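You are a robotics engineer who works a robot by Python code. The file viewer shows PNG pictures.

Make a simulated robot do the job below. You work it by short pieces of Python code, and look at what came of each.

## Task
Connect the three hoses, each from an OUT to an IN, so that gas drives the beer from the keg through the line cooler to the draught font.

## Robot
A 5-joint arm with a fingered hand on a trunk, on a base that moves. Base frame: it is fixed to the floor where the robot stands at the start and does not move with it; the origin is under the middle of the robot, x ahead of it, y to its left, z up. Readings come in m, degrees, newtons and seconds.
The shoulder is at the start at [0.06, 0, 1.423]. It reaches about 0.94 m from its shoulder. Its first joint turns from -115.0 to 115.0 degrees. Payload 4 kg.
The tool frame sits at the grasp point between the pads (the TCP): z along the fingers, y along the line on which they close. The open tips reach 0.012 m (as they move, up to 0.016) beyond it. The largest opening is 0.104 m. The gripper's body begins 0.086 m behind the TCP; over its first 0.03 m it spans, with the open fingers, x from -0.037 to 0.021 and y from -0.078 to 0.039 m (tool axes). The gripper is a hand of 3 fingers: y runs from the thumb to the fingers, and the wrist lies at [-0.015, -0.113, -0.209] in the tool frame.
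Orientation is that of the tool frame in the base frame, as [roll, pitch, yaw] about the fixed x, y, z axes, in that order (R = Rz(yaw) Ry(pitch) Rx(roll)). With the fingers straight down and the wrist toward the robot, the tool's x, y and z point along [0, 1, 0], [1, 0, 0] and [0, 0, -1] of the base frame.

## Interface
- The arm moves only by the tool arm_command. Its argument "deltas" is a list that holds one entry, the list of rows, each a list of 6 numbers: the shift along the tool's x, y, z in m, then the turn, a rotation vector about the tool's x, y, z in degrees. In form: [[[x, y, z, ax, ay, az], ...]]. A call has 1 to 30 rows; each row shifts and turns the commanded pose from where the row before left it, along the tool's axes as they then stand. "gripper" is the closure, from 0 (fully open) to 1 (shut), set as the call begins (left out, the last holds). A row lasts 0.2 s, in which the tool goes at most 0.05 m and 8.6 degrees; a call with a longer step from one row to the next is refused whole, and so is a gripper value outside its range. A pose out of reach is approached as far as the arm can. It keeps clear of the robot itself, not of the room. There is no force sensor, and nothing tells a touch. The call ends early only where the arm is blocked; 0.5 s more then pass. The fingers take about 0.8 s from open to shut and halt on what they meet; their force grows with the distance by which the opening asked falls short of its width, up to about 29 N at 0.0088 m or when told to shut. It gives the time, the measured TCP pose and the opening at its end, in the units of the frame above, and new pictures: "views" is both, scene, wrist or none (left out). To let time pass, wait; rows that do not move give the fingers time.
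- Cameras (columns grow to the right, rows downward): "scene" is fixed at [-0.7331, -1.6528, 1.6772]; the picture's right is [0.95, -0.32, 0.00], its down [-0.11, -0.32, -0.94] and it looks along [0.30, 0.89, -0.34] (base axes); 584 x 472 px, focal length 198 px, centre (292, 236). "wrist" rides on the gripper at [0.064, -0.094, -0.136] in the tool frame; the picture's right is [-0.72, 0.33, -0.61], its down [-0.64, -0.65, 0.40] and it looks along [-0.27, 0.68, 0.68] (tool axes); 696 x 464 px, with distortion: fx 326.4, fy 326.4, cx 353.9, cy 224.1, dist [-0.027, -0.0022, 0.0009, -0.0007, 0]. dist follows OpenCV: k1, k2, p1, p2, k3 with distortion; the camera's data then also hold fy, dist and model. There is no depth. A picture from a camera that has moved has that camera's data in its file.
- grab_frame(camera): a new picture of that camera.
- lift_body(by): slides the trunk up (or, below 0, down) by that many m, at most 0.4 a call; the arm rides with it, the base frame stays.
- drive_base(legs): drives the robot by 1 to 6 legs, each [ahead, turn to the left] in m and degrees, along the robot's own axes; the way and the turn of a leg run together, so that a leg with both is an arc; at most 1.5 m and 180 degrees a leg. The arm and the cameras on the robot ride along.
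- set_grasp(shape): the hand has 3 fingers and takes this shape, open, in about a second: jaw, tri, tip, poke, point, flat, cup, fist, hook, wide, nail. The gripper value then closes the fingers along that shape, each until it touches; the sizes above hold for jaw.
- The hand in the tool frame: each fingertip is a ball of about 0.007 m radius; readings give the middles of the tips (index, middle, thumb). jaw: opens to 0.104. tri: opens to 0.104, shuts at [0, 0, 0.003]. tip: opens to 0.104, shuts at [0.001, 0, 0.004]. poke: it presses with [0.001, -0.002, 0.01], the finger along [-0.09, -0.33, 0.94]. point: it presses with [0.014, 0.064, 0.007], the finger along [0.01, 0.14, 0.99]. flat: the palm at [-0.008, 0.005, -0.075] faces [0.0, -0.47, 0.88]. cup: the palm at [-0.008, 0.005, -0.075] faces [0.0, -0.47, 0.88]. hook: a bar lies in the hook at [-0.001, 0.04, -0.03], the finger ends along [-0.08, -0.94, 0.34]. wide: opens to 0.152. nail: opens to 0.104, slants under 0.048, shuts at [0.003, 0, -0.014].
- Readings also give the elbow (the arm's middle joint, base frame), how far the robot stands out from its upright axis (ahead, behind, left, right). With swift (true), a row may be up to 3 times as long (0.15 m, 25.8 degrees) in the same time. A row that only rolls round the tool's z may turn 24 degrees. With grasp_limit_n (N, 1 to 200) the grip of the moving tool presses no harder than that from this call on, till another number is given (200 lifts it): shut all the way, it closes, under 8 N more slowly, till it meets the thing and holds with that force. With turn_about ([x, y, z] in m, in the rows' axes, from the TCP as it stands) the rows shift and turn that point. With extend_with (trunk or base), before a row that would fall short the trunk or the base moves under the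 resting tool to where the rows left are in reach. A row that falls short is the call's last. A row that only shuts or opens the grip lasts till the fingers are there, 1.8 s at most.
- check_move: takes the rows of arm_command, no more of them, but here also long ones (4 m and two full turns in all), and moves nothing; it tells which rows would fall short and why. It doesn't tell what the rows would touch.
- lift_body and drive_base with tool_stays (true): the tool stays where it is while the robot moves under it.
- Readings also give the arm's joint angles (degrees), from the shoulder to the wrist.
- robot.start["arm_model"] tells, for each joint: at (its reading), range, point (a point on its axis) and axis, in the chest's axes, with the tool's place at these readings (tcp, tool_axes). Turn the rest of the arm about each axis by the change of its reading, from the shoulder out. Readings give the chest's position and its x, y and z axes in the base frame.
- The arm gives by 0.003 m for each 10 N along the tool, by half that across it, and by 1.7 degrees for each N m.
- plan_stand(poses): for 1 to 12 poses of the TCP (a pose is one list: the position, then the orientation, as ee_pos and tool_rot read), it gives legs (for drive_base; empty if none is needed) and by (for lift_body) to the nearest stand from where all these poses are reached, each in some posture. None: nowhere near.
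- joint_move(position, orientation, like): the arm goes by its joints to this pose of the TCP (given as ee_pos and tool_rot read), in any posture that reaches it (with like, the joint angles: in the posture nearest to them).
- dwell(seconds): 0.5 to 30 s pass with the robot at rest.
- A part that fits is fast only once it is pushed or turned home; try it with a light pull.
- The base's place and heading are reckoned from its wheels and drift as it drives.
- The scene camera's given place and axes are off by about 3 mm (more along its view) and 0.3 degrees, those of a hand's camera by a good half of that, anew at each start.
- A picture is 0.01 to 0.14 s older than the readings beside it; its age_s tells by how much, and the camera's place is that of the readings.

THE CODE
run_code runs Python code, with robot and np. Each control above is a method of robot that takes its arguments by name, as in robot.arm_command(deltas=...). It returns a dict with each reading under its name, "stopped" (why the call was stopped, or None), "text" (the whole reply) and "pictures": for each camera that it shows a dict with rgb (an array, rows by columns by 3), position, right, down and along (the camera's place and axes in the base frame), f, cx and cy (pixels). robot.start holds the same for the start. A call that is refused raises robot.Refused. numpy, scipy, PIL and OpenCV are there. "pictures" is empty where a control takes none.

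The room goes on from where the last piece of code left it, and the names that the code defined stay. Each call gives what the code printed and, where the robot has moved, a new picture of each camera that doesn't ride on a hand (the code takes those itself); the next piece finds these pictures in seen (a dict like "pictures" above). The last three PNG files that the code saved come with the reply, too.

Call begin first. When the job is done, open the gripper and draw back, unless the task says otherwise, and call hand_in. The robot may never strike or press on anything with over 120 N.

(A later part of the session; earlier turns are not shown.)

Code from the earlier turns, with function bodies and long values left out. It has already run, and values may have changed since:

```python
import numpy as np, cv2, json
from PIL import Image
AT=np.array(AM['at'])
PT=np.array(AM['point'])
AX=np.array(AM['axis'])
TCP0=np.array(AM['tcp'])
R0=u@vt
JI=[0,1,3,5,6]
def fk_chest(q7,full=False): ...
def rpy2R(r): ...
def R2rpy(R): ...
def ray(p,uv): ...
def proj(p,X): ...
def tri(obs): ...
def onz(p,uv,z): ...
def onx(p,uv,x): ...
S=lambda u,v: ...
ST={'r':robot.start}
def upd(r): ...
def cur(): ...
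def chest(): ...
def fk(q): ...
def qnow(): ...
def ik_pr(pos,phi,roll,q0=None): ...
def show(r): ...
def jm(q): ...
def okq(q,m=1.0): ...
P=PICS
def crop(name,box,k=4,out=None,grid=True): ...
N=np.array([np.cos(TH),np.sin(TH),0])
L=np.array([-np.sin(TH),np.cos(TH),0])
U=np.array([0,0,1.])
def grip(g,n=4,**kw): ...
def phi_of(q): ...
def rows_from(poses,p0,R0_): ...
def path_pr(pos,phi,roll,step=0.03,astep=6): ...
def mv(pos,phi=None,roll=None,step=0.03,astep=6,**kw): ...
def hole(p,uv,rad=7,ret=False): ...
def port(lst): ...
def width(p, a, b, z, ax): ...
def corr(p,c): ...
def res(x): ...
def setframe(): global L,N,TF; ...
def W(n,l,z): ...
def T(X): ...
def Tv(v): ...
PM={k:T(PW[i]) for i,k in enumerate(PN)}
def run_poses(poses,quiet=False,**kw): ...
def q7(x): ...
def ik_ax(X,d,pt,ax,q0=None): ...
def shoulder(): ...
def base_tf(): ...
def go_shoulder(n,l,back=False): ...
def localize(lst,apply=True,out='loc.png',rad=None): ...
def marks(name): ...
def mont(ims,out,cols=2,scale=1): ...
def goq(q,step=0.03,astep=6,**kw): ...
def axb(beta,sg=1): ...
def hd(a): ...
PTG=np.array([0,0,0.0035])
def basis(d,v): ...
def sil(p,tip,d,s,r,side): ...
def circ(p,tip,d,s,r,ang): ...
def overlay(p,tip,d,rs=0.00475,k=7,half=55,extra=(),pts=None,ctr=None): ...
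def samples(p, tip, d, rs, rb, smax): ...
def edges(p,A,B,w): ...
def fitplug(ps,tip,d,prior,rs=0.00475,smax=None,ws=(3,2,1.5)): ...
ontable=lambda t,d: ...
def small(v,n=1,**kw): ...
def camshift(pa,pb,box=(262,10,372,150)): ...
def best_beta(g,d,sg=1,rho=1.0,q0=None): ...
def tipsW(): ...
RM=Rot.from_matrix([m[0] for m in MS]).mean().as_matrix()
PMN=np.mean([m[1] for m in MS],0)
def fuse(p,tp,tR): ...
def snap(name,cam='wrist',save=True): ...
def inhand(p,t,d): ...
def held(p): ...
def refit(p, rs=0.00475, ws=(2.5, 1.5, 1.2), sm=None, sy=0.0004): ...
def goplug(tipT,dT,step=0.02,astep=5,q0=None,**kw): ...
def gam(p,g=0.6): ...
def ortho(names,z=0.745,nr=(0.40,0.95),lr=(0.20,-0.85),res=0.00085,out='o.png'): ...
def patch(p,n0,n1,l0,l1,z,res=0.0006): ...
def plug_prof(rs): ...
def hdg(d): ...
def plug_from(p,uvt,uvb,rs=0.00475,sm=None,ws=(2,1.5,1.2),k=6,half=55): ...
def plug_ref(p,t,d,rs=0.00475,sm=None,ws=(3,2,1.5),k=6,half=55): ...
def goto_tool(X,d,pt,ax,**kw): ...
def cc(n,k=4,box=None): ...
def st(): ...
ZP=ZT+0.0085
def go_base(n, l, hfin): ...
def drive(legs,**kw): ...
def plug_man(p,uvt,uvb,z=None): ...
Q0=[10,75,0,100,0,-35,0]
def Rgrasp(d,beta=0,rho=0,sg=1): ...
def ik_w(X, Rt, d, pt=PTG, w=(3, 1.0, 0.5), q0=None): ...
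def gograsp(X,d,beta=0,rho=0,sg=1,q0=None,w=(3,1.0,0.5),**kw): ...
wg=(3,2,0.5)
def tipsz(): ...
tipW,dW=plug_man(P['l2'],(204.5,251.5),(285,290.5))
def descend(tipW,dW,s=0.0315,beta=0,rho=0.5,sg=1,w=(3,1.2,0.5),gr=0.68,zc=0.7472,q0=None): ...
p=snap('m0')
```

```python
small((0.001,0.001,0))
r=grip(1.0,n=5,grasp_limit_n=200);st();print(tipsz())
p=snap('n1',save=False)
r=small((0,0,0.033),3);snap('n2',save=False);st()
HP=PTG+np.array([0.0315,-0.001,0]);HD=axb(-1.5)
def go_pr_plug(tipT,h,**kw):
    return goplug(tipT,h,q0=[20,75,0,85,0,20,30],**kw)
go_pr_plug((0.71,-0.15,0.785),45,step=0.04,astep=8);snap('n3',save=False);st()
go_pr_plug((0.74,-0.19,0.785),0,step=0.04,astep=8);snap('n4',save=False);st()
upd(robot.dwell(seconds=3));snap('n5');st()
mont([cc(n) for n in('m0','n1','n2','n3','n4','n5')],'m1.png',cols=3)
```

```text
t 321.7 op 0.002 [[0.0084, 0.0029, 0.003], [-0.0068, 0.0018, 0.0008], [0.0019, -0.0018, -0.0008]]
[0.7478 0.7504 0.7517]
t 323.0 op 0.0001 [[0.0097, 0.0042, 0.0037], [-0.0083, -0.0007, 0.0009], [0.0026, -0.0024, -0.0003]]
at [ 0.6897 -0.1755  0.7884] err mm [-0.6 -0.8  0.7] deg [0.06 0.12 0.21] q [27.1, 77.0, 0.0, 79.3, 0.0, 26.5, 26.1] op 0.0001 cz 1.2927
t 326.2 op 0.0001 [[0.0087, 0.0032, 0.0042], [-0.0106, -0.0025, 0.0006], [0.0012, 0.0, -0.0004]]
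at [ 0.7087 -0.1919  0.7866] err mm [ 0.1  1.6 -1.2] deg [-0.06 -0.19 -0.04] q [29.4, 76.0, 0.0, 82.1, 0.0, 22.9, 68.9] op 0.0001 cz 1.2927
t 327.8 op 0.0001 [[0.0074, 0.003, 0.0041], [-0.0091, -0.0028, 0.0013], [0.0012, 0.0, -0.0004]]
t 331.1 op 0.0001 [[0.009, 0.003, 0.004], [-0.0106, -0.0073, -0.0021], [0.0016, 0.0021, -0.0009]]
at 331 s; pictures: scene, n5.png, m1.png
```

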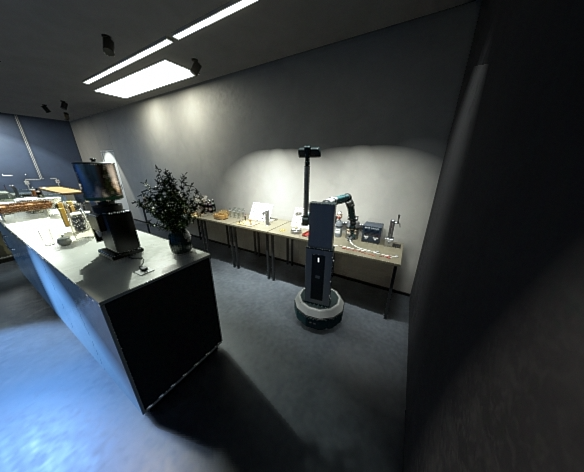

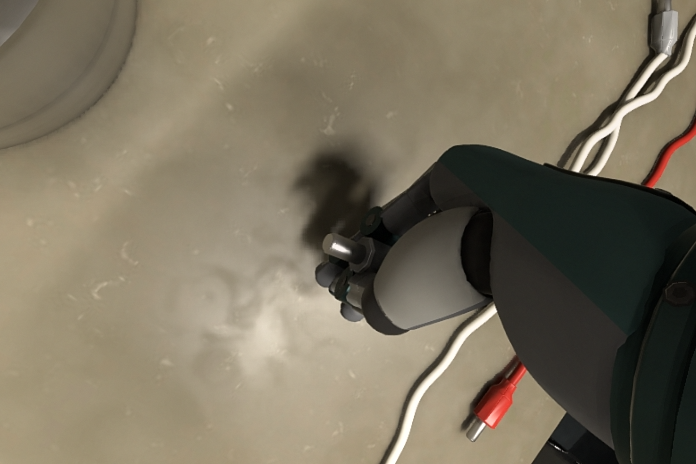

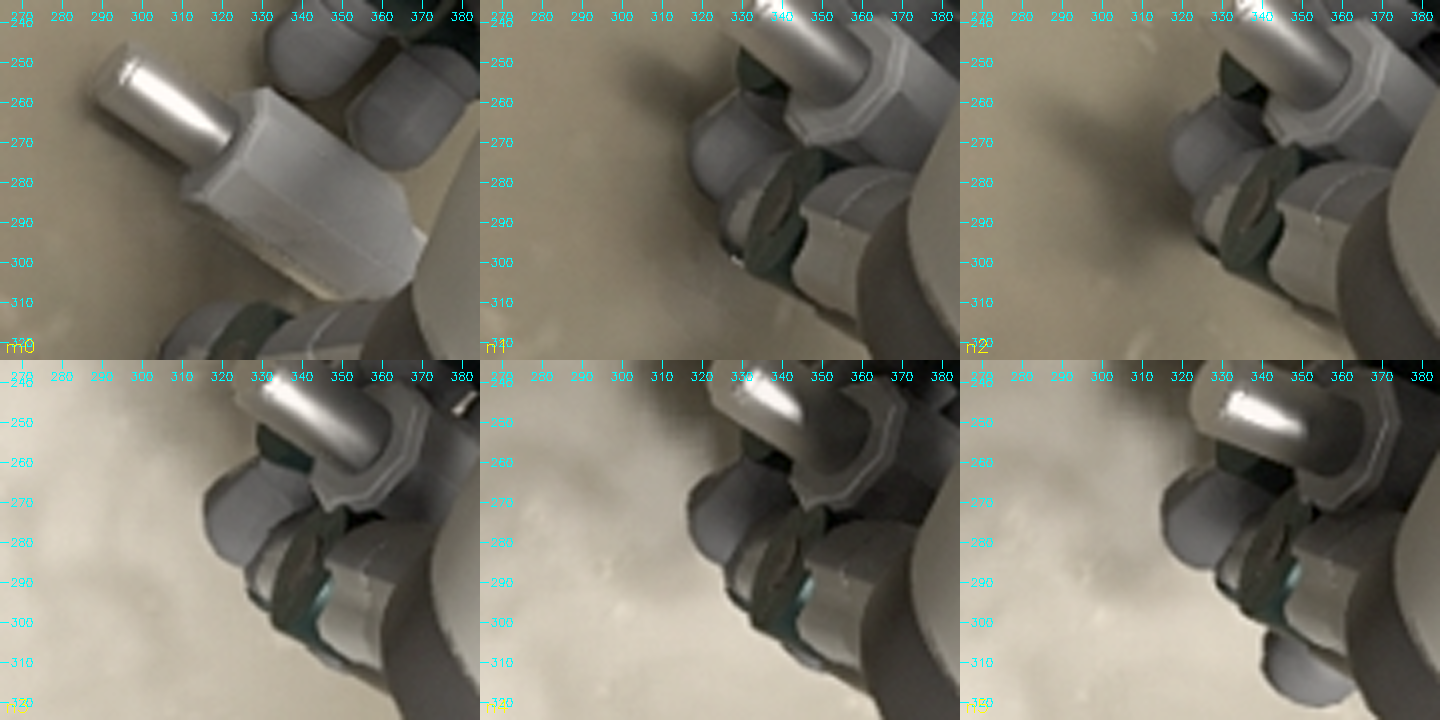

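```python
gograsp(W(0.69,-0.12,0.775),hd(80),0,0,w=wg,q0=Q0,step=0.04,astep=8)
gograsp(W(0.69,-0.10,0.752),hd(83),0,0,w=wg,step=0.02)
grip(0.85,n=2);grip(0.75,n=2);grip(0.6,n=3)
snap('n6',save=False)
gograsp(W(0.69,-0.10,0.80),hd(83),0,0,w=wg,step=0.02)
gograsp(W(0.67,-0.15,0.80),hd(80),0,0,w=wg,step=0.03)
p=snap('n7')
ortho(['n7'],z=ZP,nr=(0.55,0.80),lr=(0.05,-0.3),res=0.0004)
```

```text
ori err (rho,beta,yaw) [ 0.  -0.   0.3] at [ 0.6897 -0.1194  0.7801] err mm [-0.3  0.6  1.6] deg [ 0.07 -0.01 -0.3 ] q [18.9, 74.8, 0.0, 108.1, 0.0, -39.8, 0.4] op 0.0001 cz 1.2927
ori err (rho,beta,yaw) [ 0.   0.  -0.2] at [ 0.691  -0.1006  0.7546] err mm [ 1.  -0.6 -0.9] deg [-0.15  0.22  0.1 ] q [16.6, 79.0, 0.0, 104.5, 0.0, -40.3, -0.1] op 0.0001 cz 1.2928
ori err (rho,beta,yaw) [ 0.   0.  -0.3] at [ 0.6897 -0.0989  0.8045] err mm [-0.3  1.1  1. ] deg [-0.09 -0.09  0.02] q [16.5, 70.6, 0.0, 112.0, 0.0, -39.7, 0.0] op 0.0414 cz 1.2927
ori err (rho,beta,yaw) [ 0.   0.3 -3.4] at [ 0.6699 -0.1511  0.8041] err mm [-0.1 -1.1  0.6] deg [ 0.11 -0.02 -0.03] q [23.1, 70.7, 0.0, 113.8, 0.0, -41.6, -0.5] op 0.0417 cz 1.2927
at 341 s; pictures: scene, n7.png, o.png
```

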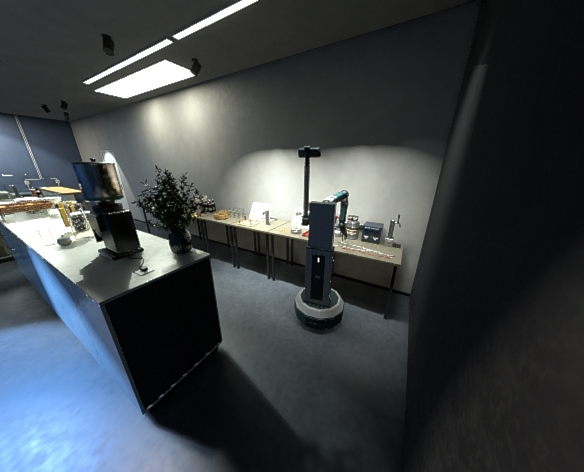

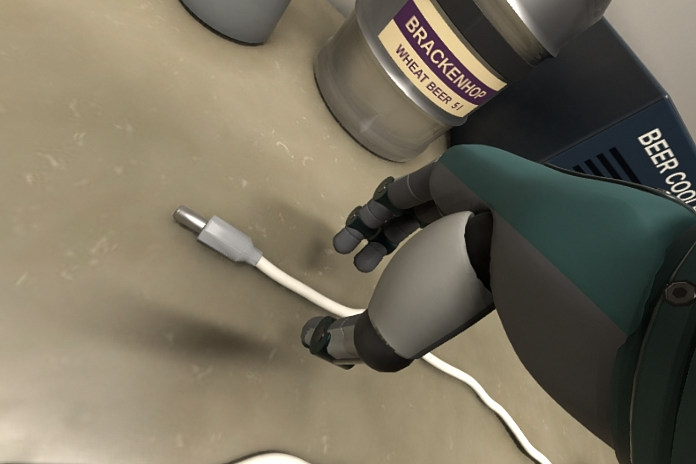

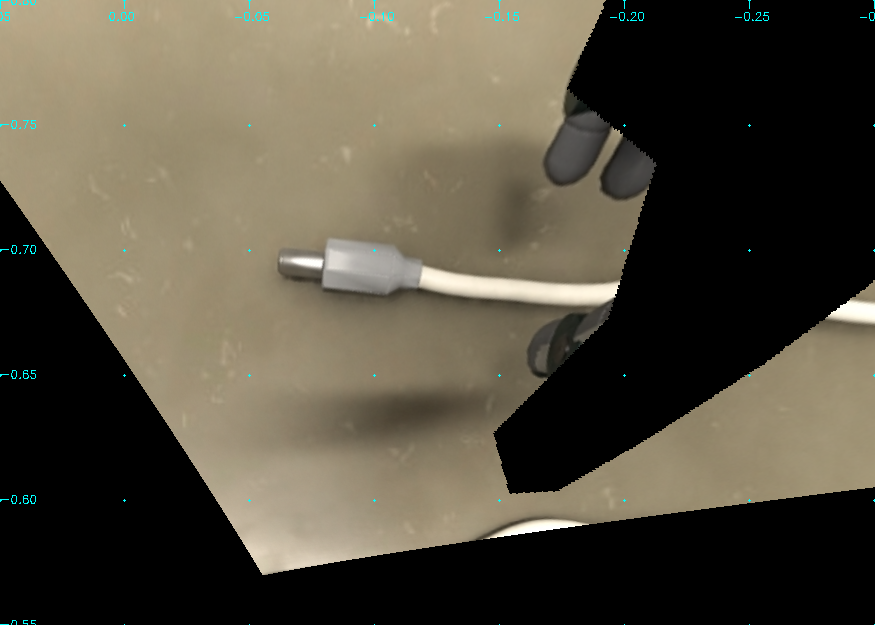

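```python
tipW,dW=plug_man(P['n7'],(177,212.5),(258.5,260.5))
descend(tipW,dW,zc=0.7490,gr=0.72)
p=snap('o0',save=False)
i0=overlay(gam(p,.75),tipW,dW,k=6,half=55)
r=grip(1.0,n=5,grasp_limit_n=7);st();print(tipsz())
p=snap('o1',save=False)
mont([i0,overlay(gam(p,.75),tipW,dW,k=6,half=55)],'m1.png')
```

```text
plug tip [ 0.6946 -0.0624  0.7498] hdg 84.9 len 0.056
ori err (rho,beta,yaw) [ 0.   0.2 -1. ] at [ 0.6909 -0.0936  0.7828] err mm [-0.9  0.1 -0.7] deg [-0.14  0.12  0.11] q [15.7, 74.4, 0.0, 108.9, 0.0, -40.7, -0.5] op 0.0251 cz 1.2927
ori err (rho,beta,yaw) [ 0.   0.2 -1. ] at [ 0.6908 -0.0922  0.7598] err mm [-0.9  1.6  0.3] deg [-0.04  0.11  0.11] q [15.6, 78.3, 0.0, 105.5, 0.0, -41.2, -0.4] op 0.0279 cz 1.2927
[0.756  0.7558 0.7565]
ori err (rho,beta,yaw) [ 0.   0.2 -1. ] at [ 0.6929 -0.0936  0.7533] err mm [1.2 0.2 0.8] deg [ 0.13 -0.21 -0.38] q [15.7, 79.6, 0.0, 104.3, 0.0, -41.6, -0.1] op 0.0279 cz 1.2927
[0.7496 0.7494 0.7499]
along [0.0239 0.0406 0.0308] across [ 0.0228  0.0217 -0.0216]
t 345.5 op 0.0128 [[0.0093, 0.0127, 0.0035], [-0.008, 0.0134, 0.0046], [0.0003, -0.0163, 0.0023]]
[0.7498 0.7488 0.7507]
at 346 s; pictures: scene, m1.png
```

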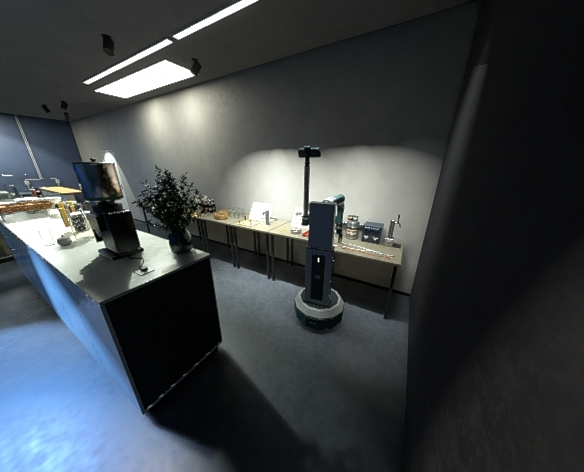

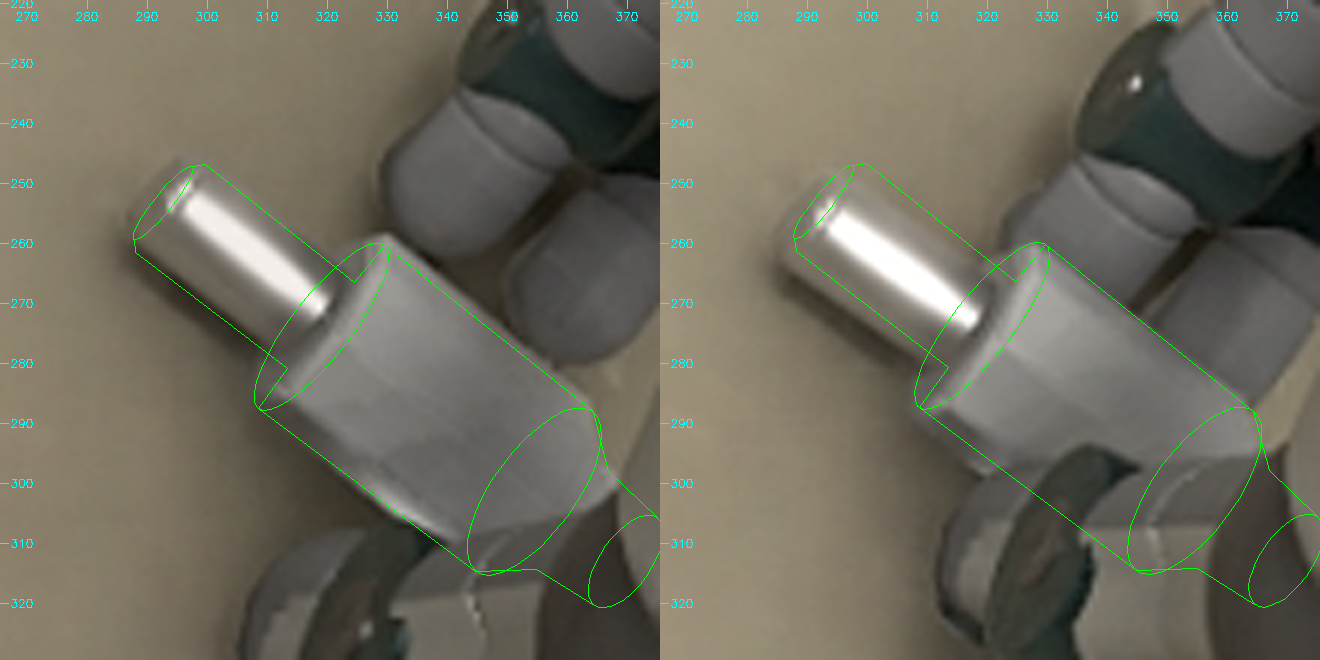

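```python
p=P['o1'];t,d=plug_man(p,(290.8,255.3),(290.8+67,255.3+51));HP,HD=inhand(p,t,d);print(HP,HD)
def chk(lo=0.0105):
    st()
    if ST['r']['opening']<lo: raise Exception('opening dropped')
nm=['o1']
try:
    r=small((0,0,0.033),3);snap('o2',save=False);nm+=['o2'];chk()
    grip(1.0,n=3,grasp_limit_n=12);snap('o3',save=False);nm+=['o3'];chk()
    go_pr_plug((0.71,-0.15,0.785),45,step=0.04,astep=8);snap('o4',save=False);nm+=['o4'];chk()
    go_pr_plug((0.74,-0.19,0.785),0,step=0.04,astep=8);snap('o5',save=False);nm+=['o5'];chk()
    upd(robot.dwell(seconds=3));snap('o6',save=False);nm+=['o6'];chk()
except Exception as e: print(e)
mont([cc(n) for n in nm],'m1.png',cols=3)
```

```text
plug tip [ 0.6928 -0.0619  0.7498] hdg 85.3 len 0.0475
[ 0.0316 -0.0032  0.003 ] [ 0.9995 -0.0304 -0.0024]
t 346.7 op 0.0127 [[0.0093, 0.0127, 0.0035], [-0.008, 0.0134, 0.0046], [0.0003, -0.0163, 0.0023]]
t 348.1 op 0.0122 [[0.0093, 0.0127, 0.0035], [-0.0078, 0.0129, 0.0035], [0.0, -0.0145, 0.0028]]
at [ 0.6907 -0.1746  0.7859] err mm [ 0.5  0.4 -0.1] deg [0.04 0.17 0.23] q [27.3, 77.7, 0.0, 78.8, 0.0, 26.4, 28.0] op 0.0122 cz 1.2927
t 351.3 op 0.0122 [[0.0093, 0.0127, 0.0035], [-0.0078, 0.0129, 0.0035], [0.0, -0.0145, 0.0028]]
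at [ 0.7075 -0.1939  0.7859] err mm [-0.8 -0.2 -0.2] deg [-0.01 -0.07 -0.13] q [29.6, 76.2, 0.0, 82.3, 0.0, 22.7, 71.1] op 0.012 cz 1.2927
t 353.1 op 0.012 [[0.0093, 0.0127, 0.0035], [-0.0078, 0.0129, 0.0035], [0.0, -0.0145, 0.0028]]
t 356.5 op 0.012 [[0.0093, 0.0127, 0.0035], [-0.0078, 0.0129, 0.0035], [0.0, -0.0145, 0.0028]]
at 357 s; pictures: scene, m1.png
```

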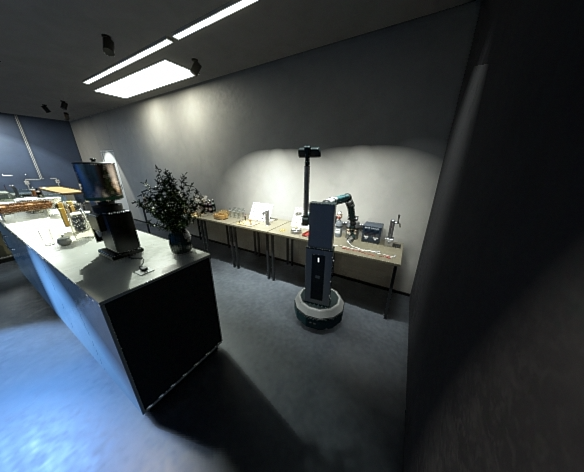

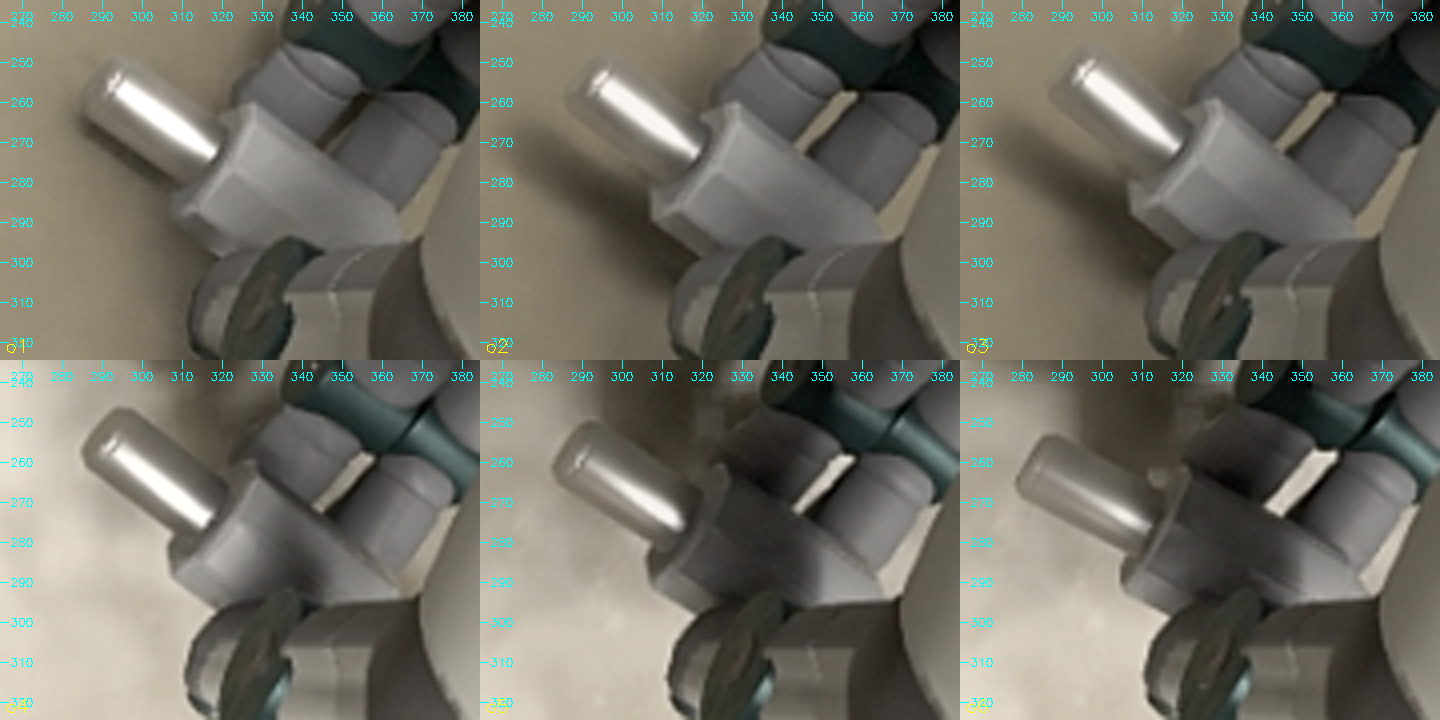

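```python
goplug((0.76,-0.21,1.0),0,step=0.045,astep=8);snap('p1',save=False);chk()
goplug((0.825,-0.2117,1.0216),0,step=0.03,astep=8);snap('p2');chk()
mont([cc(n,k=5,box=(230,205,380,325)) for n in('p1','p2')],'m1.png')
```

```text
at [ 0.7289 -0.2158  0.9994] err mm [ 0.6 -2.1 -1.7] deg [-0.04 -0.17 -0.13] q [31.0, 48.6, 0.0, 92.7, 0.0, 39.8, 69.6] op 0.0119 cz 1.2927
t 361.5 op 0.0119 [[0.0089, 0.0108, 0.0042], [-0.0078, 0.0129, 0.0035], [0.0, -0.0145, 0.0028]]
at [ 0.7929 -0.2143  1.0243] err mm [-0.3  1.1  1.6] deg [0.01 0.03 0.17] q [28.7, 54.2, 0.0, 76.1, 0.0, 51.0, 71.8] op 0.012 cz 1.2927
t 363.1 op 0.012 [[0.0089, 0.0108, 0.0042], [-0.0078, 0.0129, 0.0035], [0.0014, -0.0145, 0.0028]]
at 363 s; pictures: scene, p2.png, m1.png
```

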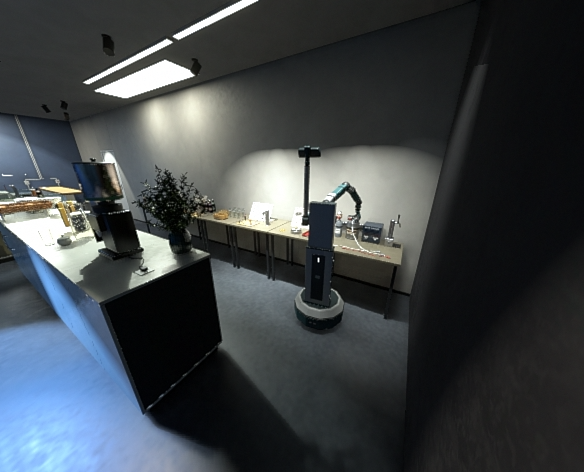

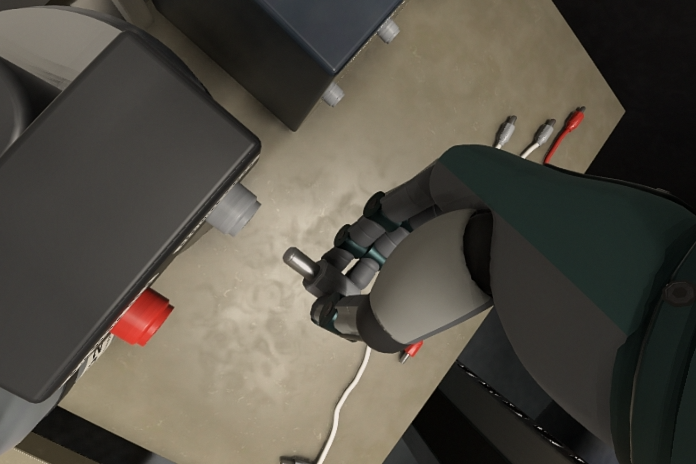

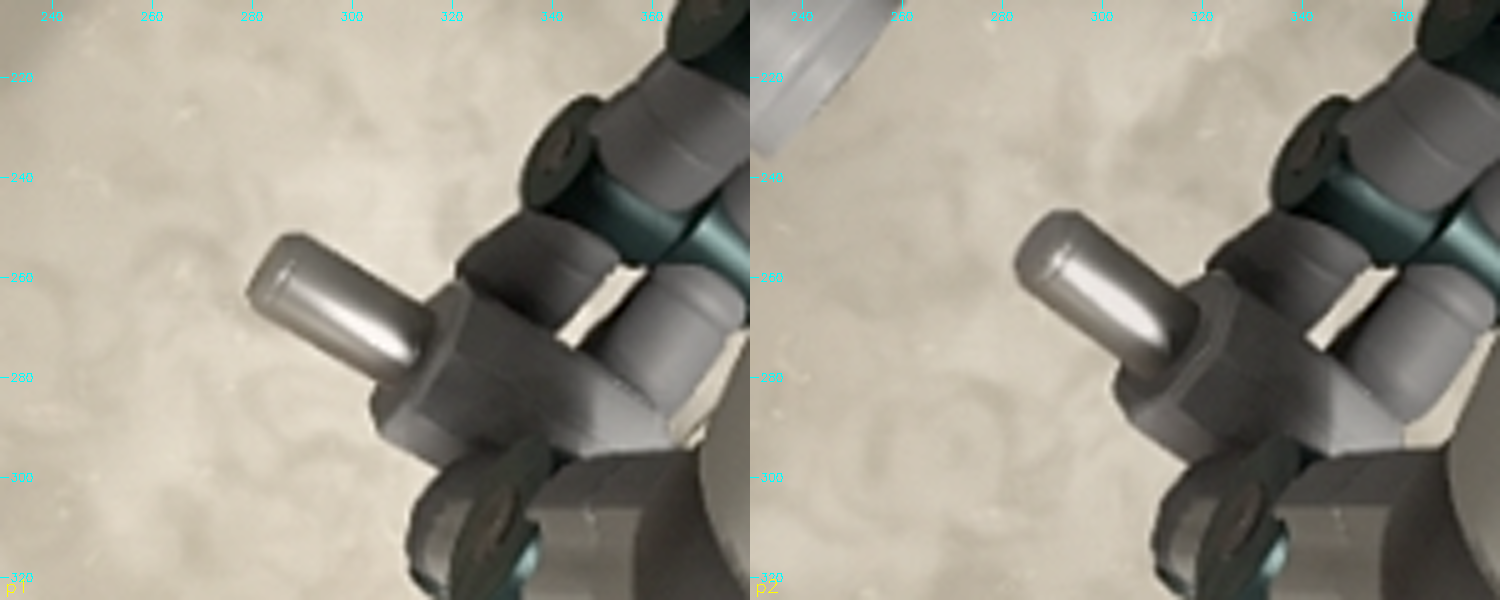

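```python
AXN=[AX[i]/np.linalg.norm(AX[i]) for i in JI]
SK=[np.array([[0,-a[2],a[1]],[a[2],0,-a[0]],[-a[1],a[0],0]]) for a in AXN];SK2=[k@k for k in SK];I3=np.eye(3)
def fkj(x,cC):
    c,C=cC;R=C.copy();t=c.copy();ps=[];As=[]
    for j,i in enumerate(JI):
        a=np.radians(x[j]-AT[i]);Ri=I3+np.sin(a)*SK[j]+(1-np.cos(a))*SK2[j]
        ps.append(R@PT[i]+t);As.append(R@AXN[j]);t=t+R@(PT[i]-Ri@PT[i]);R=R@Ri
    return R@TCP0+t,R@R0,np.array(ps),np.array(As)
def ikf(X,d,pt,ax,x0,cC,it=12):
    x=np.array(x0,float)
    for _ in range(it):
        p,R,ps,As=fkj(x,cC);e=p+R@pt;u=R@ax
        r=np.r_[X-e,0.2*(d-u)]
        if np.linalg.norm(r)<2e-6: break
        J=np.r_[np.cross(As,e-ps).T,0.2*np.cross(As,u).T]
        dx=np.degrees(np.linalg.solve(J.T@J+1e-7*np.eye(5),J.T@r));m=np.abs(dx).max();x+=dx*min(1,20/m)
    return x,np.linalg.norm(r)
def ik_pose(p1,R1,x0,cC):
    x=np.array(x0,float)
    for _ in range(5):
        p,R,ps,As=fkj(x,cC);E=R1@R.T;w=0.5*np.array([E[2,1]-E[1,2],E[0,2]-E[2,0],E[1,0]-E[0,1]])
        J=np.r_[np.cross(As,p-ps).T,0.25*As.T];x+=np.degrees(np.linalg.lstsq(J,np.r_[p1-p,0.25*w],rcond=None)[0])
    return x
PT_=dict(P['p2']);PT_['position']=PMN;PT_['right'],PT_['down'],PT_['along']=RM.T
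def toolpic(p): q=dict(PT_);q['rgb']=p['rgb'];return q
SG=0.0315
def par2pose(V):
    V=np.atleast_2d(V);b=np.radians(V[:,3]);g=np.radians(V[:,4])
    d=np.stack([np.cos(b)*np.cos(g),np.sin(g),np.sin(b)*np.cos(g)],1)
    return V[:,:3]*1e-3+d*SG,d
def contour(V,rs):
    t,d=par2pose(V);v=PMN-(t-d*0.012);a=np.cross(d,v);a/=np.linalg.norm(a,axis=1)[:,None];b=np.cross(a,d)
    # (s, r, angle, normal: along, radial)
    C=[]
    for sd in(1,-1):
        for s in np.arange(0.002,0.0135,0.0015): C.append((s,rs,sd*np.pi/2,0))
    for an in np.linspace(-1.05,1.05,9): C.append((0.0001,rs-0.0005,np.pi+an,1))
    for s in(0.0195,0.021,0.0225): C.append((s,0.0089,-SIDE*np.pi/2,0))
    C.append((0.018,0.0087,-SIDE*2.05,1));C.append((0.018,0.0087,-SIDE*2.25,1))
    for s in np.arange(0.021,0.042,0.003): C.append((s,0.0089,SIDE*np.pi/2,2))
    C=np.array(C);s,r,an,ty=C.T
    rad=b[:,None]*np.cos(an)[None,:,None]+a[:,None]*np.sin(an)[None,:,None]
    X=t[:,None]-d[:,None]*s[None,:,None]+rad*r[None,:,None]
    tg=np.where((ty==1)[None,:,None],np.cross(d[:,None],rad),d[:,None])
    M,K=X.shape[:2]
    uv=proj(PT_,X.reshape(-1,3)).reshape(M,K,2);u2=proj(PT_,(X+tg*1e-4).reshape(-1,3)).reshape(M,K,2)-uv
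    u3=proj(PT_,(X+rad*1e-4).reshape(-1,3)).reshape(M,K,2)-uv
    n=np.stack([-u2[...,1],u2[...,0]],-1);n/=np.linalg.norm(n,axis=-1,keepdims=True);n*=np.sign((n*u3).sum(-1,keepdims=True))
    return uv,n,ty
SIDE=1
uv,n,ty=contour([0,-1.5,3.5,0,0],.00475);print(uv[0,ty==2][0],uv[0,-8])
if uv[0,ty==2][0][1]>uv[0,-10][1]: SIDE=-1
def score(gx,gy,V,rs):
    uv,n,ty=contour(V,rs);u=uv[...,0].astype(np.float32);v=uv[...,1].astype(np.float32)
    G=cv2.remap(gx,u,v,cv2.INTER_LINEAR)*n[...,0]+cv2.remap(gy,u,v,cv2.INTER_LINEAR)*n[...,1]
    G=np.where(ty==2,0.5*np.abs(G),G)
    return np.tanh(G/25).sum(1)
rng=np.random.default_rng(0)
def grads(p,sig):
    g=cv2.GaussianBlur(p['rgb'].astype(np.float32).mean(2),(0,0),sig)
    k=np.array([[-.5,0,.5]],np.float32)*(1+sig);return cv2.filter2D(g,-1,k),cv2.filter2D(g,-1,k.T)
def est(p,V0,rs=0.00475,wide=1.0,y0=-1.6,g0=-2.0,sg=3.0):
    V=np.array(V0,float)
    pri=lambda V:0.5*((V[:,1]-y0)/0.6)**2+0.5*((V[:,4]-g0)/sg)**2
    G1=grads(p,1.5);G2=grads(p,0.6)
    for G,n,sd in[(G1,500,np.array([1.2,.2,2,8,1])*wide),(G1,200,np.array([.5,.2,.8,2.5,1])),(G2,200,np.array([.25,.15,.35,1,.6])),(G2,150,np.array([.1,.1,.2,.6,.4]))]:
        C=V+rng.standard_normal((n,5))*sd;C[0]=V
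        s=score(*G,C,rs)-pri(C);i=np.argsort(-s)[:4];V=C[i[0]] if G is G1 else C[i].mean(0)
    return V,s[i[0]]
def showV(p,V,rs=0.00475,k=5,half=48):
    t,d=par2pose(V);return overlay(gam(toolpic(p),.7),t[0],d[0],rs=rs,k=k,half=half,ctr=(322,275))
import time
ims=[];V=[0,-1.6,3.5,0,-2]
for n in('o4','o5','o6','p1','p2'):
    t0=time.time();V,s=est(P[n],V);print(n,np.round(V,1),round(s,1),round(time.time()-t0,3),par2pose(V)[0]*1000);ims.append(showV(P[n],V))
VH=V
def nipple(k):
    X=W(*PM[k]);t=np.linspace(0,2*np.pi,40);c=lambda s,r:X+N*s+r*(np.outer(np.cos(t),L)+np.outer(np.sin(t),U))
    return [c(0,0.0049),c(0,0.0097),c(0.005,0.0115),c(0.02,0.0115)]
p=P['p2'];t,d=par2pose(VH);tw,dw=p['tp']+p['tR']@t[0],p['tR']@d[0];print(T(tw),Tv(dw))
ims.append(overlay(p,tw,dw,k=5,half=48,extra=nipple('KO'),ctr=(250,225)))
mont(ims,'m1.png',cols=3)
```

```text
[332.7983 264.5751] [308.0306 282.4239]
o4 [ 1.4 -1.7  4.2 -2.4 -0.8] 27.3 0.076 [[32.9114 -2.0898  2.8805]]
o5 [ 1.3 -1.5  3.5  8.  -1.5] 16.8 0.051 [[32.5192 -2.3338  7.907 ]]
o6 [ 2.4 -1.8  3.8 13.2 -3.6] 20.0 0.037 [[33.0098 -3.752  10.9702]]
p1 [ 2.6 -1.6  4.3 10.3 -2.4] 32.3 0.047 [[33.5191 -2.9072  9.9366]]
p2 [ 2.8 -1.6  4.2 -1.7 -2.8] 32.7 0.05 [[34.2374 -3.1621  3.2756]]
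[ 0.8258 -0.211   1.0222] [ 0.9995 -0.0003  0.0326]
at 363 s; pictures: m1.png
```

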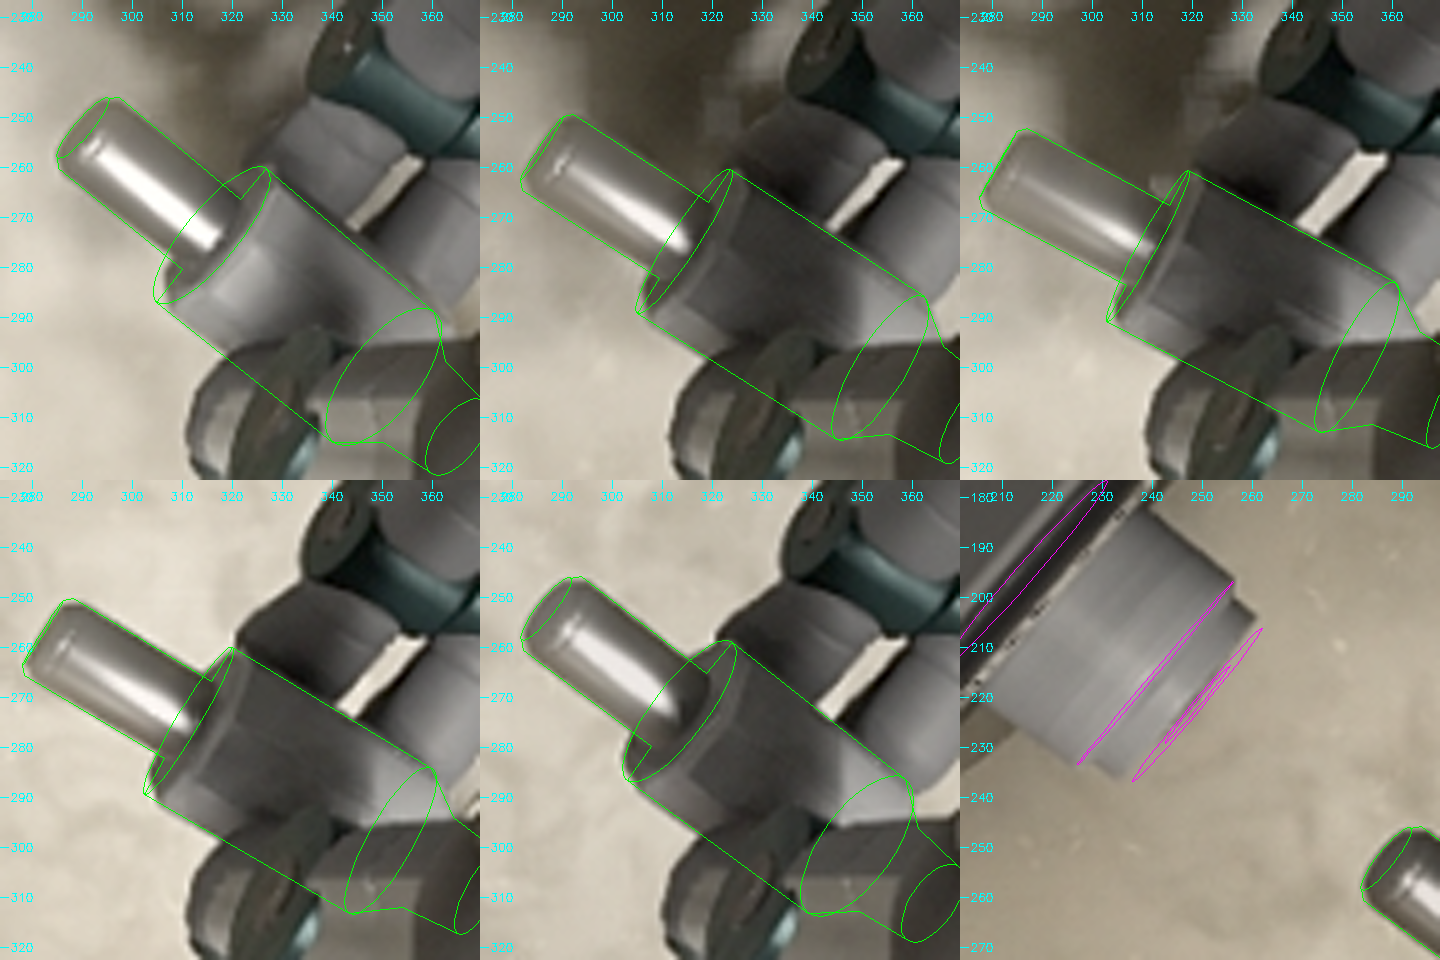

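```python
def enh(p,box,k=12,lo=None,hi=None):
    x0,y0,x1,y1=box;q=dict(p);a=p['rgb'].astype(np.float32);r=a[y0:y1,x0:x1]
    lo=np.percentile(r,1) if lo is None else lo;hi=hi or np.percentile(r,90)
    q['rgb']=(255*np.clip((a-lo)/(hi-lo),0,1)**0.7).astype(np.uint8);return crop(q,box,k)
b=(275,240,345,305)
mont([enh(P['o1'],b,10,hi=190),enh(P['o4'],b,10,hi=190),enh(P['p1'],b,10,hi=150),enh(P['p2'],b,10,hi=150)],'m1.png')
```

```text
at 363 s; pictures: m1.png
```

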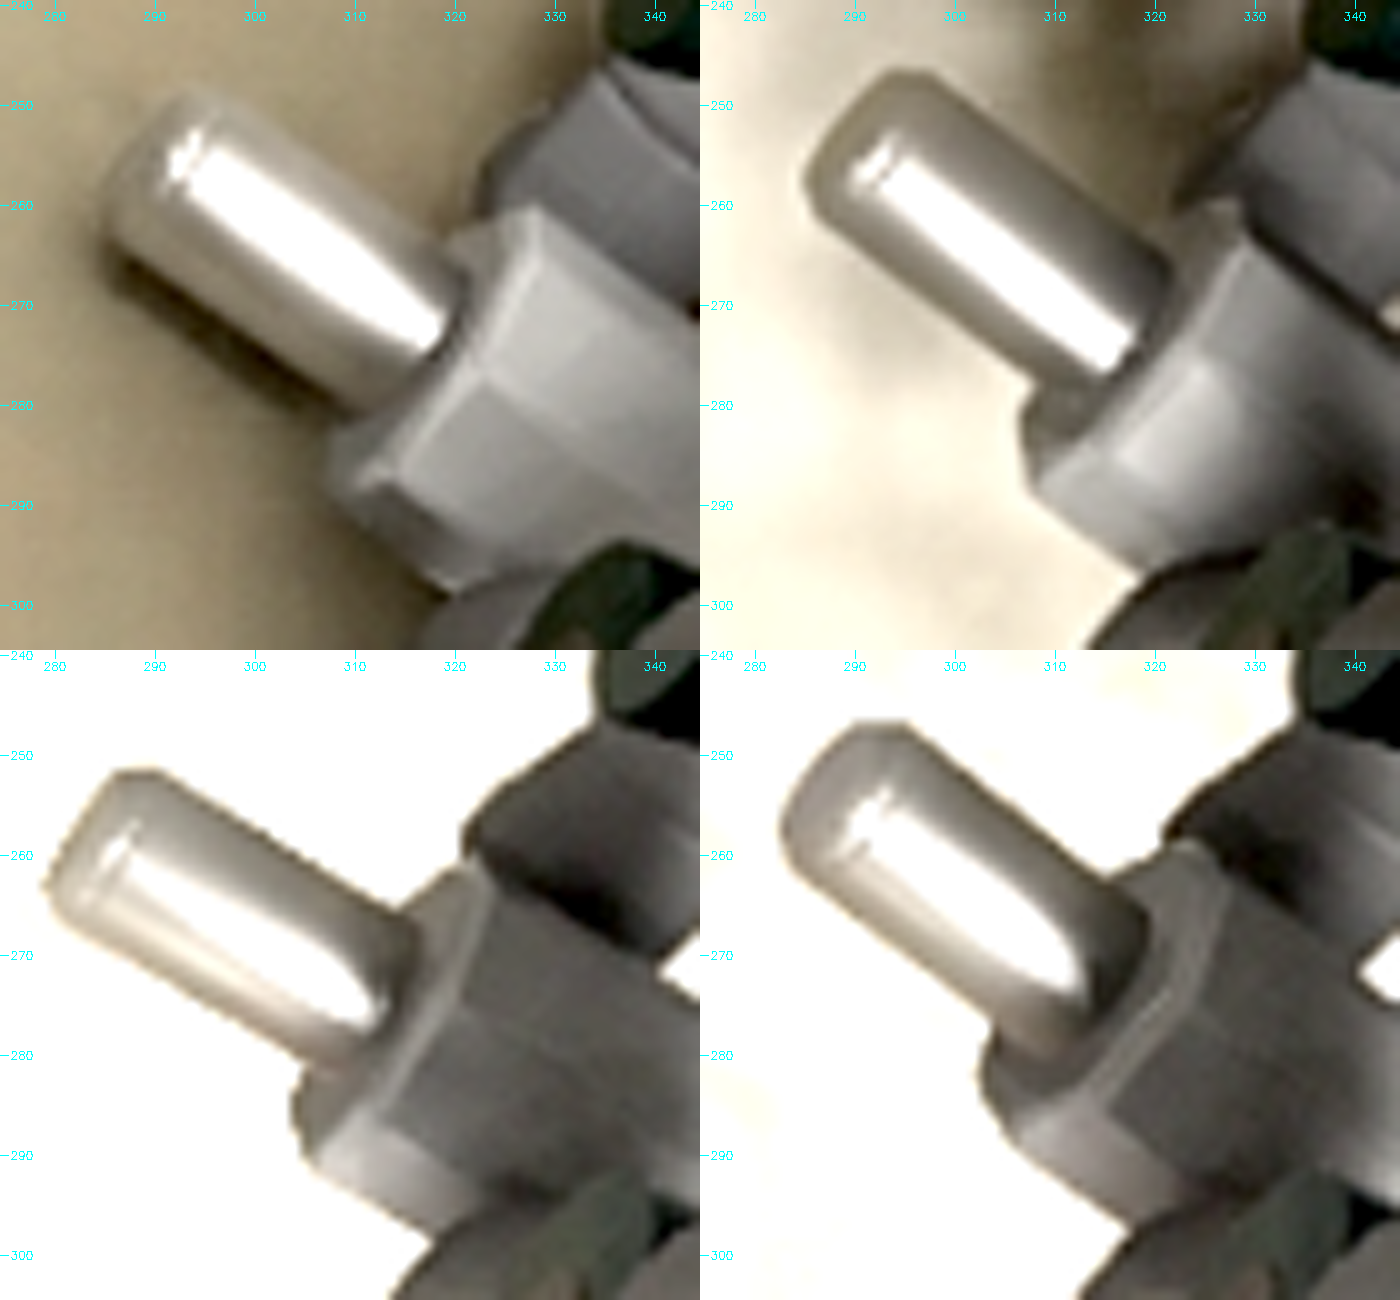

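```python
KC=RM.T  # tool->camera
def pj(X):
    c=(X-PMN)@RM;x=c[...,0]/c[...,2];y=c[...,1]/c[...,2];r2=x*x+y*y;f=1-0.027*r2-0.0022*r2*r2
    return np.stack([(x*f+0.0018*x*y-0.0007*(r2+2*x*x))*326.4+353.9,(y*f+0.0009*(r2+2*y*y)-0.0014*x*y)*326.4+224.1],-1)
DIM={'ls':0.018,'ap':0.0085,'ch':0.001}
def frames(V):
    V=np.atleast_2d(V);t,d=par2pose(V);e1=np.array([0,1.,0])-d*d[:,1:2];e1/=np.linalg.norm(e1,axis=1)[:,None];e2=np.cross(d,e1)
    ps=np.radians(V[:,5:6]);return t,d,e1*np.cos(ps)+e2*np.sin(ps),e2*np.cos(ps)-e1*np.sin(ps)
def model_pts(V0,rs):
    # returns local coords (s,u,w), tangent, outward, type ; chosen for the central candidate
    t,d,e1,e2=[a[0] for a in frames(V0)];ls,ap,ch=DIM['ls'],DIM['ap'],DIM['ch']
    v=PMN-(t-d*0.012);v/=np.linalg.norm(v);va=np.arctan2(v@e2,v@e1);th=np.arcsin(v@d)
    pol=lambda a:np.array([np.cos(a),np.sin(a)]);Q=[]
    def add(s,uw,tg,ou,ty,w=1): Q.append(np.r_[s,uw,tg,ou,ty,w])
    for sd in(1,-1):
        a=va+sd*np.pi/2
        for s in np.arange(0.002,0.0125,0.0015): add(s,rs*pol(a),(1,0,0),(0,*pol(a)),0)
    for an in np.linspace(-1.0,1.0,7):
        a=va+np.pi+an;add(0.0001,(rs-0.0007)*pol(a),(0,*pol(a+np.pi/2)),(-1,*pol(a)),0)
    lat=pol(va+np.pi/2)
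    upside=1 if pj(t+0.01*(e1*lat[0]+e2*lat[1]))[1]<pj(t)[1] else -1
    for k in range(8):
        a=k*np.pi/4;nn=pol(a);tg=pol(a+np.pi/2);c=np.cos(a-va)
        for f in(-0.6,0,0.6):
            uw=(ap-ch)*(nn+tg*f*0.414)
            if c>0.3:
                add(ls,uw,(0,*tg),(1,*nn),1)
                if c>0.55: add(ls+ch,ap*(nn+tg*f*0.414),(0,*tg),(1,*nn),3,0.4)
            elif c<-0.5 and abs(uw@lat)>rs+0.0004: add(ls,uw,(0,*tg),(-1,*nn),0,1.5)
    for sd in(1,-1):
        vs=[ap/np.cos(np.pi/8)*pol(np.pi/8+k*np.pi/4) for k in range(8)];uw=max(vs,key=lambda q:sd*(q@lat))
        for s in (np.arange(0.021,0.042,0.003) if sd==upside else(0.02,0.0212,0.0224,0.0236)): add(s,uw,(1,0,0),(0,*(sd*lat)),2 if sd==upside else 0,0.6 if sd==upside else 1)
    return np.array(Q)
def contour2(V,Q):
    t,d,e1,e2=frames(V);B=np.stack([-d,e1,e2],1)
    X=t[:,None]+Q[None,:,:3]@B;uv=pj(X);a=pj(X+1e-4*(Q[None,:,3:6]@B))-uv;o=pj(X+1e-4*(Q[None,:,6:9]@B))-uv
    n=np.stack([-a[...,1],a[...,0]],-1);n/=np.linalg.norm(n,axis=-1,keepdims=True);n*=np.sign((n*o).sum(-1,keepdims=True));return uv,n
def grads(p,sig):
    g=np.log(cv2.GaussianBlur(p['rgb'][200:340,230:400].astype(np.float32).mean(2),(0,0),sig)+25)*100
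    g=cv2.resize(g,None,fx=3,fy=3,interpolation=cv2.INTER_CUBIC);k=np.array([[-1.5,0,1.5]],np.float32)*(1+sig)
    return cv2.filter2D(g,-1,k),cv2.filter2D(g,-1,k.T)
def score2(G,V,Q,signed=True):
    uv,n=contour2(V,Q);u=((uv[...,0]-230+.5)*3-.5).astype(np.float32);v=((uv[...,1]-200+.5)*3-.5).astype(np.float32)
    g=cv2.remap(G[0],u,v,cv2.INTER_LINEAR)*n[...,0]+cv2.remap(G[1],u,v,cv2.INTER_LINEAR)*n[...,1];ty=Q[:,9]
    g=np.where((ty>=2)|((ty==0)&(not signed)),np.abs(g),g)/np.where((ty==1)|(ty==3),12,30)
    return (np.sign(g)*np.log1p(np.abs(g)))@Q[:,10]
def est(p,V0,rs=0.00475,wide=1.0,y0=-1.6,sy=0.5,signed=True,fix=None):
    V=np.array(V0,float)
    pri=lambda V:0.5*((V[:,1]-y0)/sy)**2+0.5*((V[:,4]+3)/6)**2+0.5*(V[:,5]/12)**2+(fix(V) if fix else 0)
    G1=grads(p,1.5);G2=grads(p,0.5)
    # steps: columns are independent directions, incl. a tilt along the view ray about the stem's middle
    for G,n,k,w in[(G1,400,1.0*wide,0),(G1,200,.4,0),(G2,200,.2,1),(G2,200,.12,1),(G2,150,.07,1),(G2,150,.04,1)]:
        Q=model_pts(V,rs);Z=rng.standard_normal((n,7))
        D=Z[:,:6]*np.array([1.2,.3,1.6,7,1.5,12])*k
        D[:,2]-=w*0.35*D[:,3]*0.6
        tl=Z[:,6]*(3 if not w else 14*k);D[:,3]+=-0.83*tl;D[:,4]+=-0.56*tl
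        C=V+D;C[0]=V;s=score2(G,C,Q,signed)-pri(C);i=np.argsort(-s)[:5];V=C[i[0]] if not w else C[i].mean(0)
    return V,s[i[0]]
def showV(p,V,rs=0.00475,k=6,box=(272,232,372,312)):
    im=crop(gam(p,.65),box,k);Q=model_pts(V,rs);uv,n=contour2(V,Q)
    for u,q in zip(uv[0],Q): cv2.circle(im,tuple(np.round((u-box[:2]+.5)*k-.5).astype(int).tolist()),2,[(0,255,0),(255,0,0),(255,255,0),(0,128,255)][int(q[9])],-1)
    cv2.putText(im,str(np.round(V,1)),(5,im.shape[0]-8),0,.5,(255,255,0),1);return im
ims=[];V=np.array([0,-1.6,3.5,0,-2,0])
for n in('o1','o3','o4','o6','p1','p2'):
    for rep in range(3):
        t0=time.time();V1,s=est(P[n],V,signed=n not in('o1','o3','o6'));print(n,np.round(V1,1),round(s,1),round(time.time()-t0,3),np.round(par2pose(V1)[0]*1000,1))
    V=V1;ims.append(showV(P[n],V,k=5))
mont(ims,'m1.png',cols=3)
```

```text
o1 [-0.6 -1.6  3.  15.8  0.9  9.2] 27.6 0.078 [[29.7 -1.1 11.5]]
o1 [-0.6 -1.   1.9 14.3  3.4  8. ] 28.7 0.064 [[29.9  0.8  9.7]]
o1 [-0.  -1.5  0.2 15.5  2.8  8.3] 28.7 0.061 [[30.3 -0.   8.6]]
o3 [-0.4 -1.8  2.5 14.3  4.3  7.2] 25.4 0.062 [[30.   0.5 10.3]]
o3 [-0.4 -2.   2.3 14.1  4.2  7.7] 25.1 0.064 [[30.1  0.3 10. ]]
o3 [-0.4 -2.   2.3 14.2  4.7  7.8] 25.0 0.061 [[30.   0.5 10. ]]
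o4 [ 1.6 -2.3  3.3 -2.4 -0.7  7.7] 36.9 0.069 [[33.  -2.7  2. ]]
o4 [ 1.6 -2.3  3.4 -2.5 -0.7 13.7] 36.6 0.067 [[33.  -2.7  2. ]]
o4 [ 1.5 -1.8  3.6 -2.6 -1.4  2.2] 37.4 0.067 [[33.  -2.6  2.2]]
o6 [ 1.8 -1.7  4.7  8.  -5.   2.4] 32.1 0.063 [[32.9 -4.5  9. ]]
o6 [ 1.6 -1.9  3.1 12.8 -3.8 -5.4] 32.3 0.059 [[32.3 -4.  10.1]]
o6 [ 1.4 -1.6  4.3 11.8 -3.4 -3.2] 30.7 0.059 [[32.2 -3.5 10.7]]
p1 [  2.3  -1.4   4.8   2.3  -6.8 -19. ] 46.7 0.06 [[33.6 -5.1  6. ]]
p1 [  2.5  -1.7   4.5   2.1  -6.8 -15.1] 41.1 0.061 [[33.8 -5.4  5.6]]
p1 [  2.2  -1.5   5.3   1.7  -6.3 -20.8] 44.8 0.062 [[33.5 -4.9  6.2]]
p2 [  3.   -1.5   4.9  -6.8  -5.4 -13.8] 42.8 0.05 [[34.2 -4.5  1.2]]
p2 [  3.3  -1.7   4.7  -7.8  -5.9 -22.3] 46.0 0.056 [[34.3 -5.   0.5]]
p2 [  3.3  -1.2   5.2  -8.   -6.4 -19.3] 47.9 0.06 [[34.2 -4.7  0.8]]
at 363 s; pictures: m1.png
```

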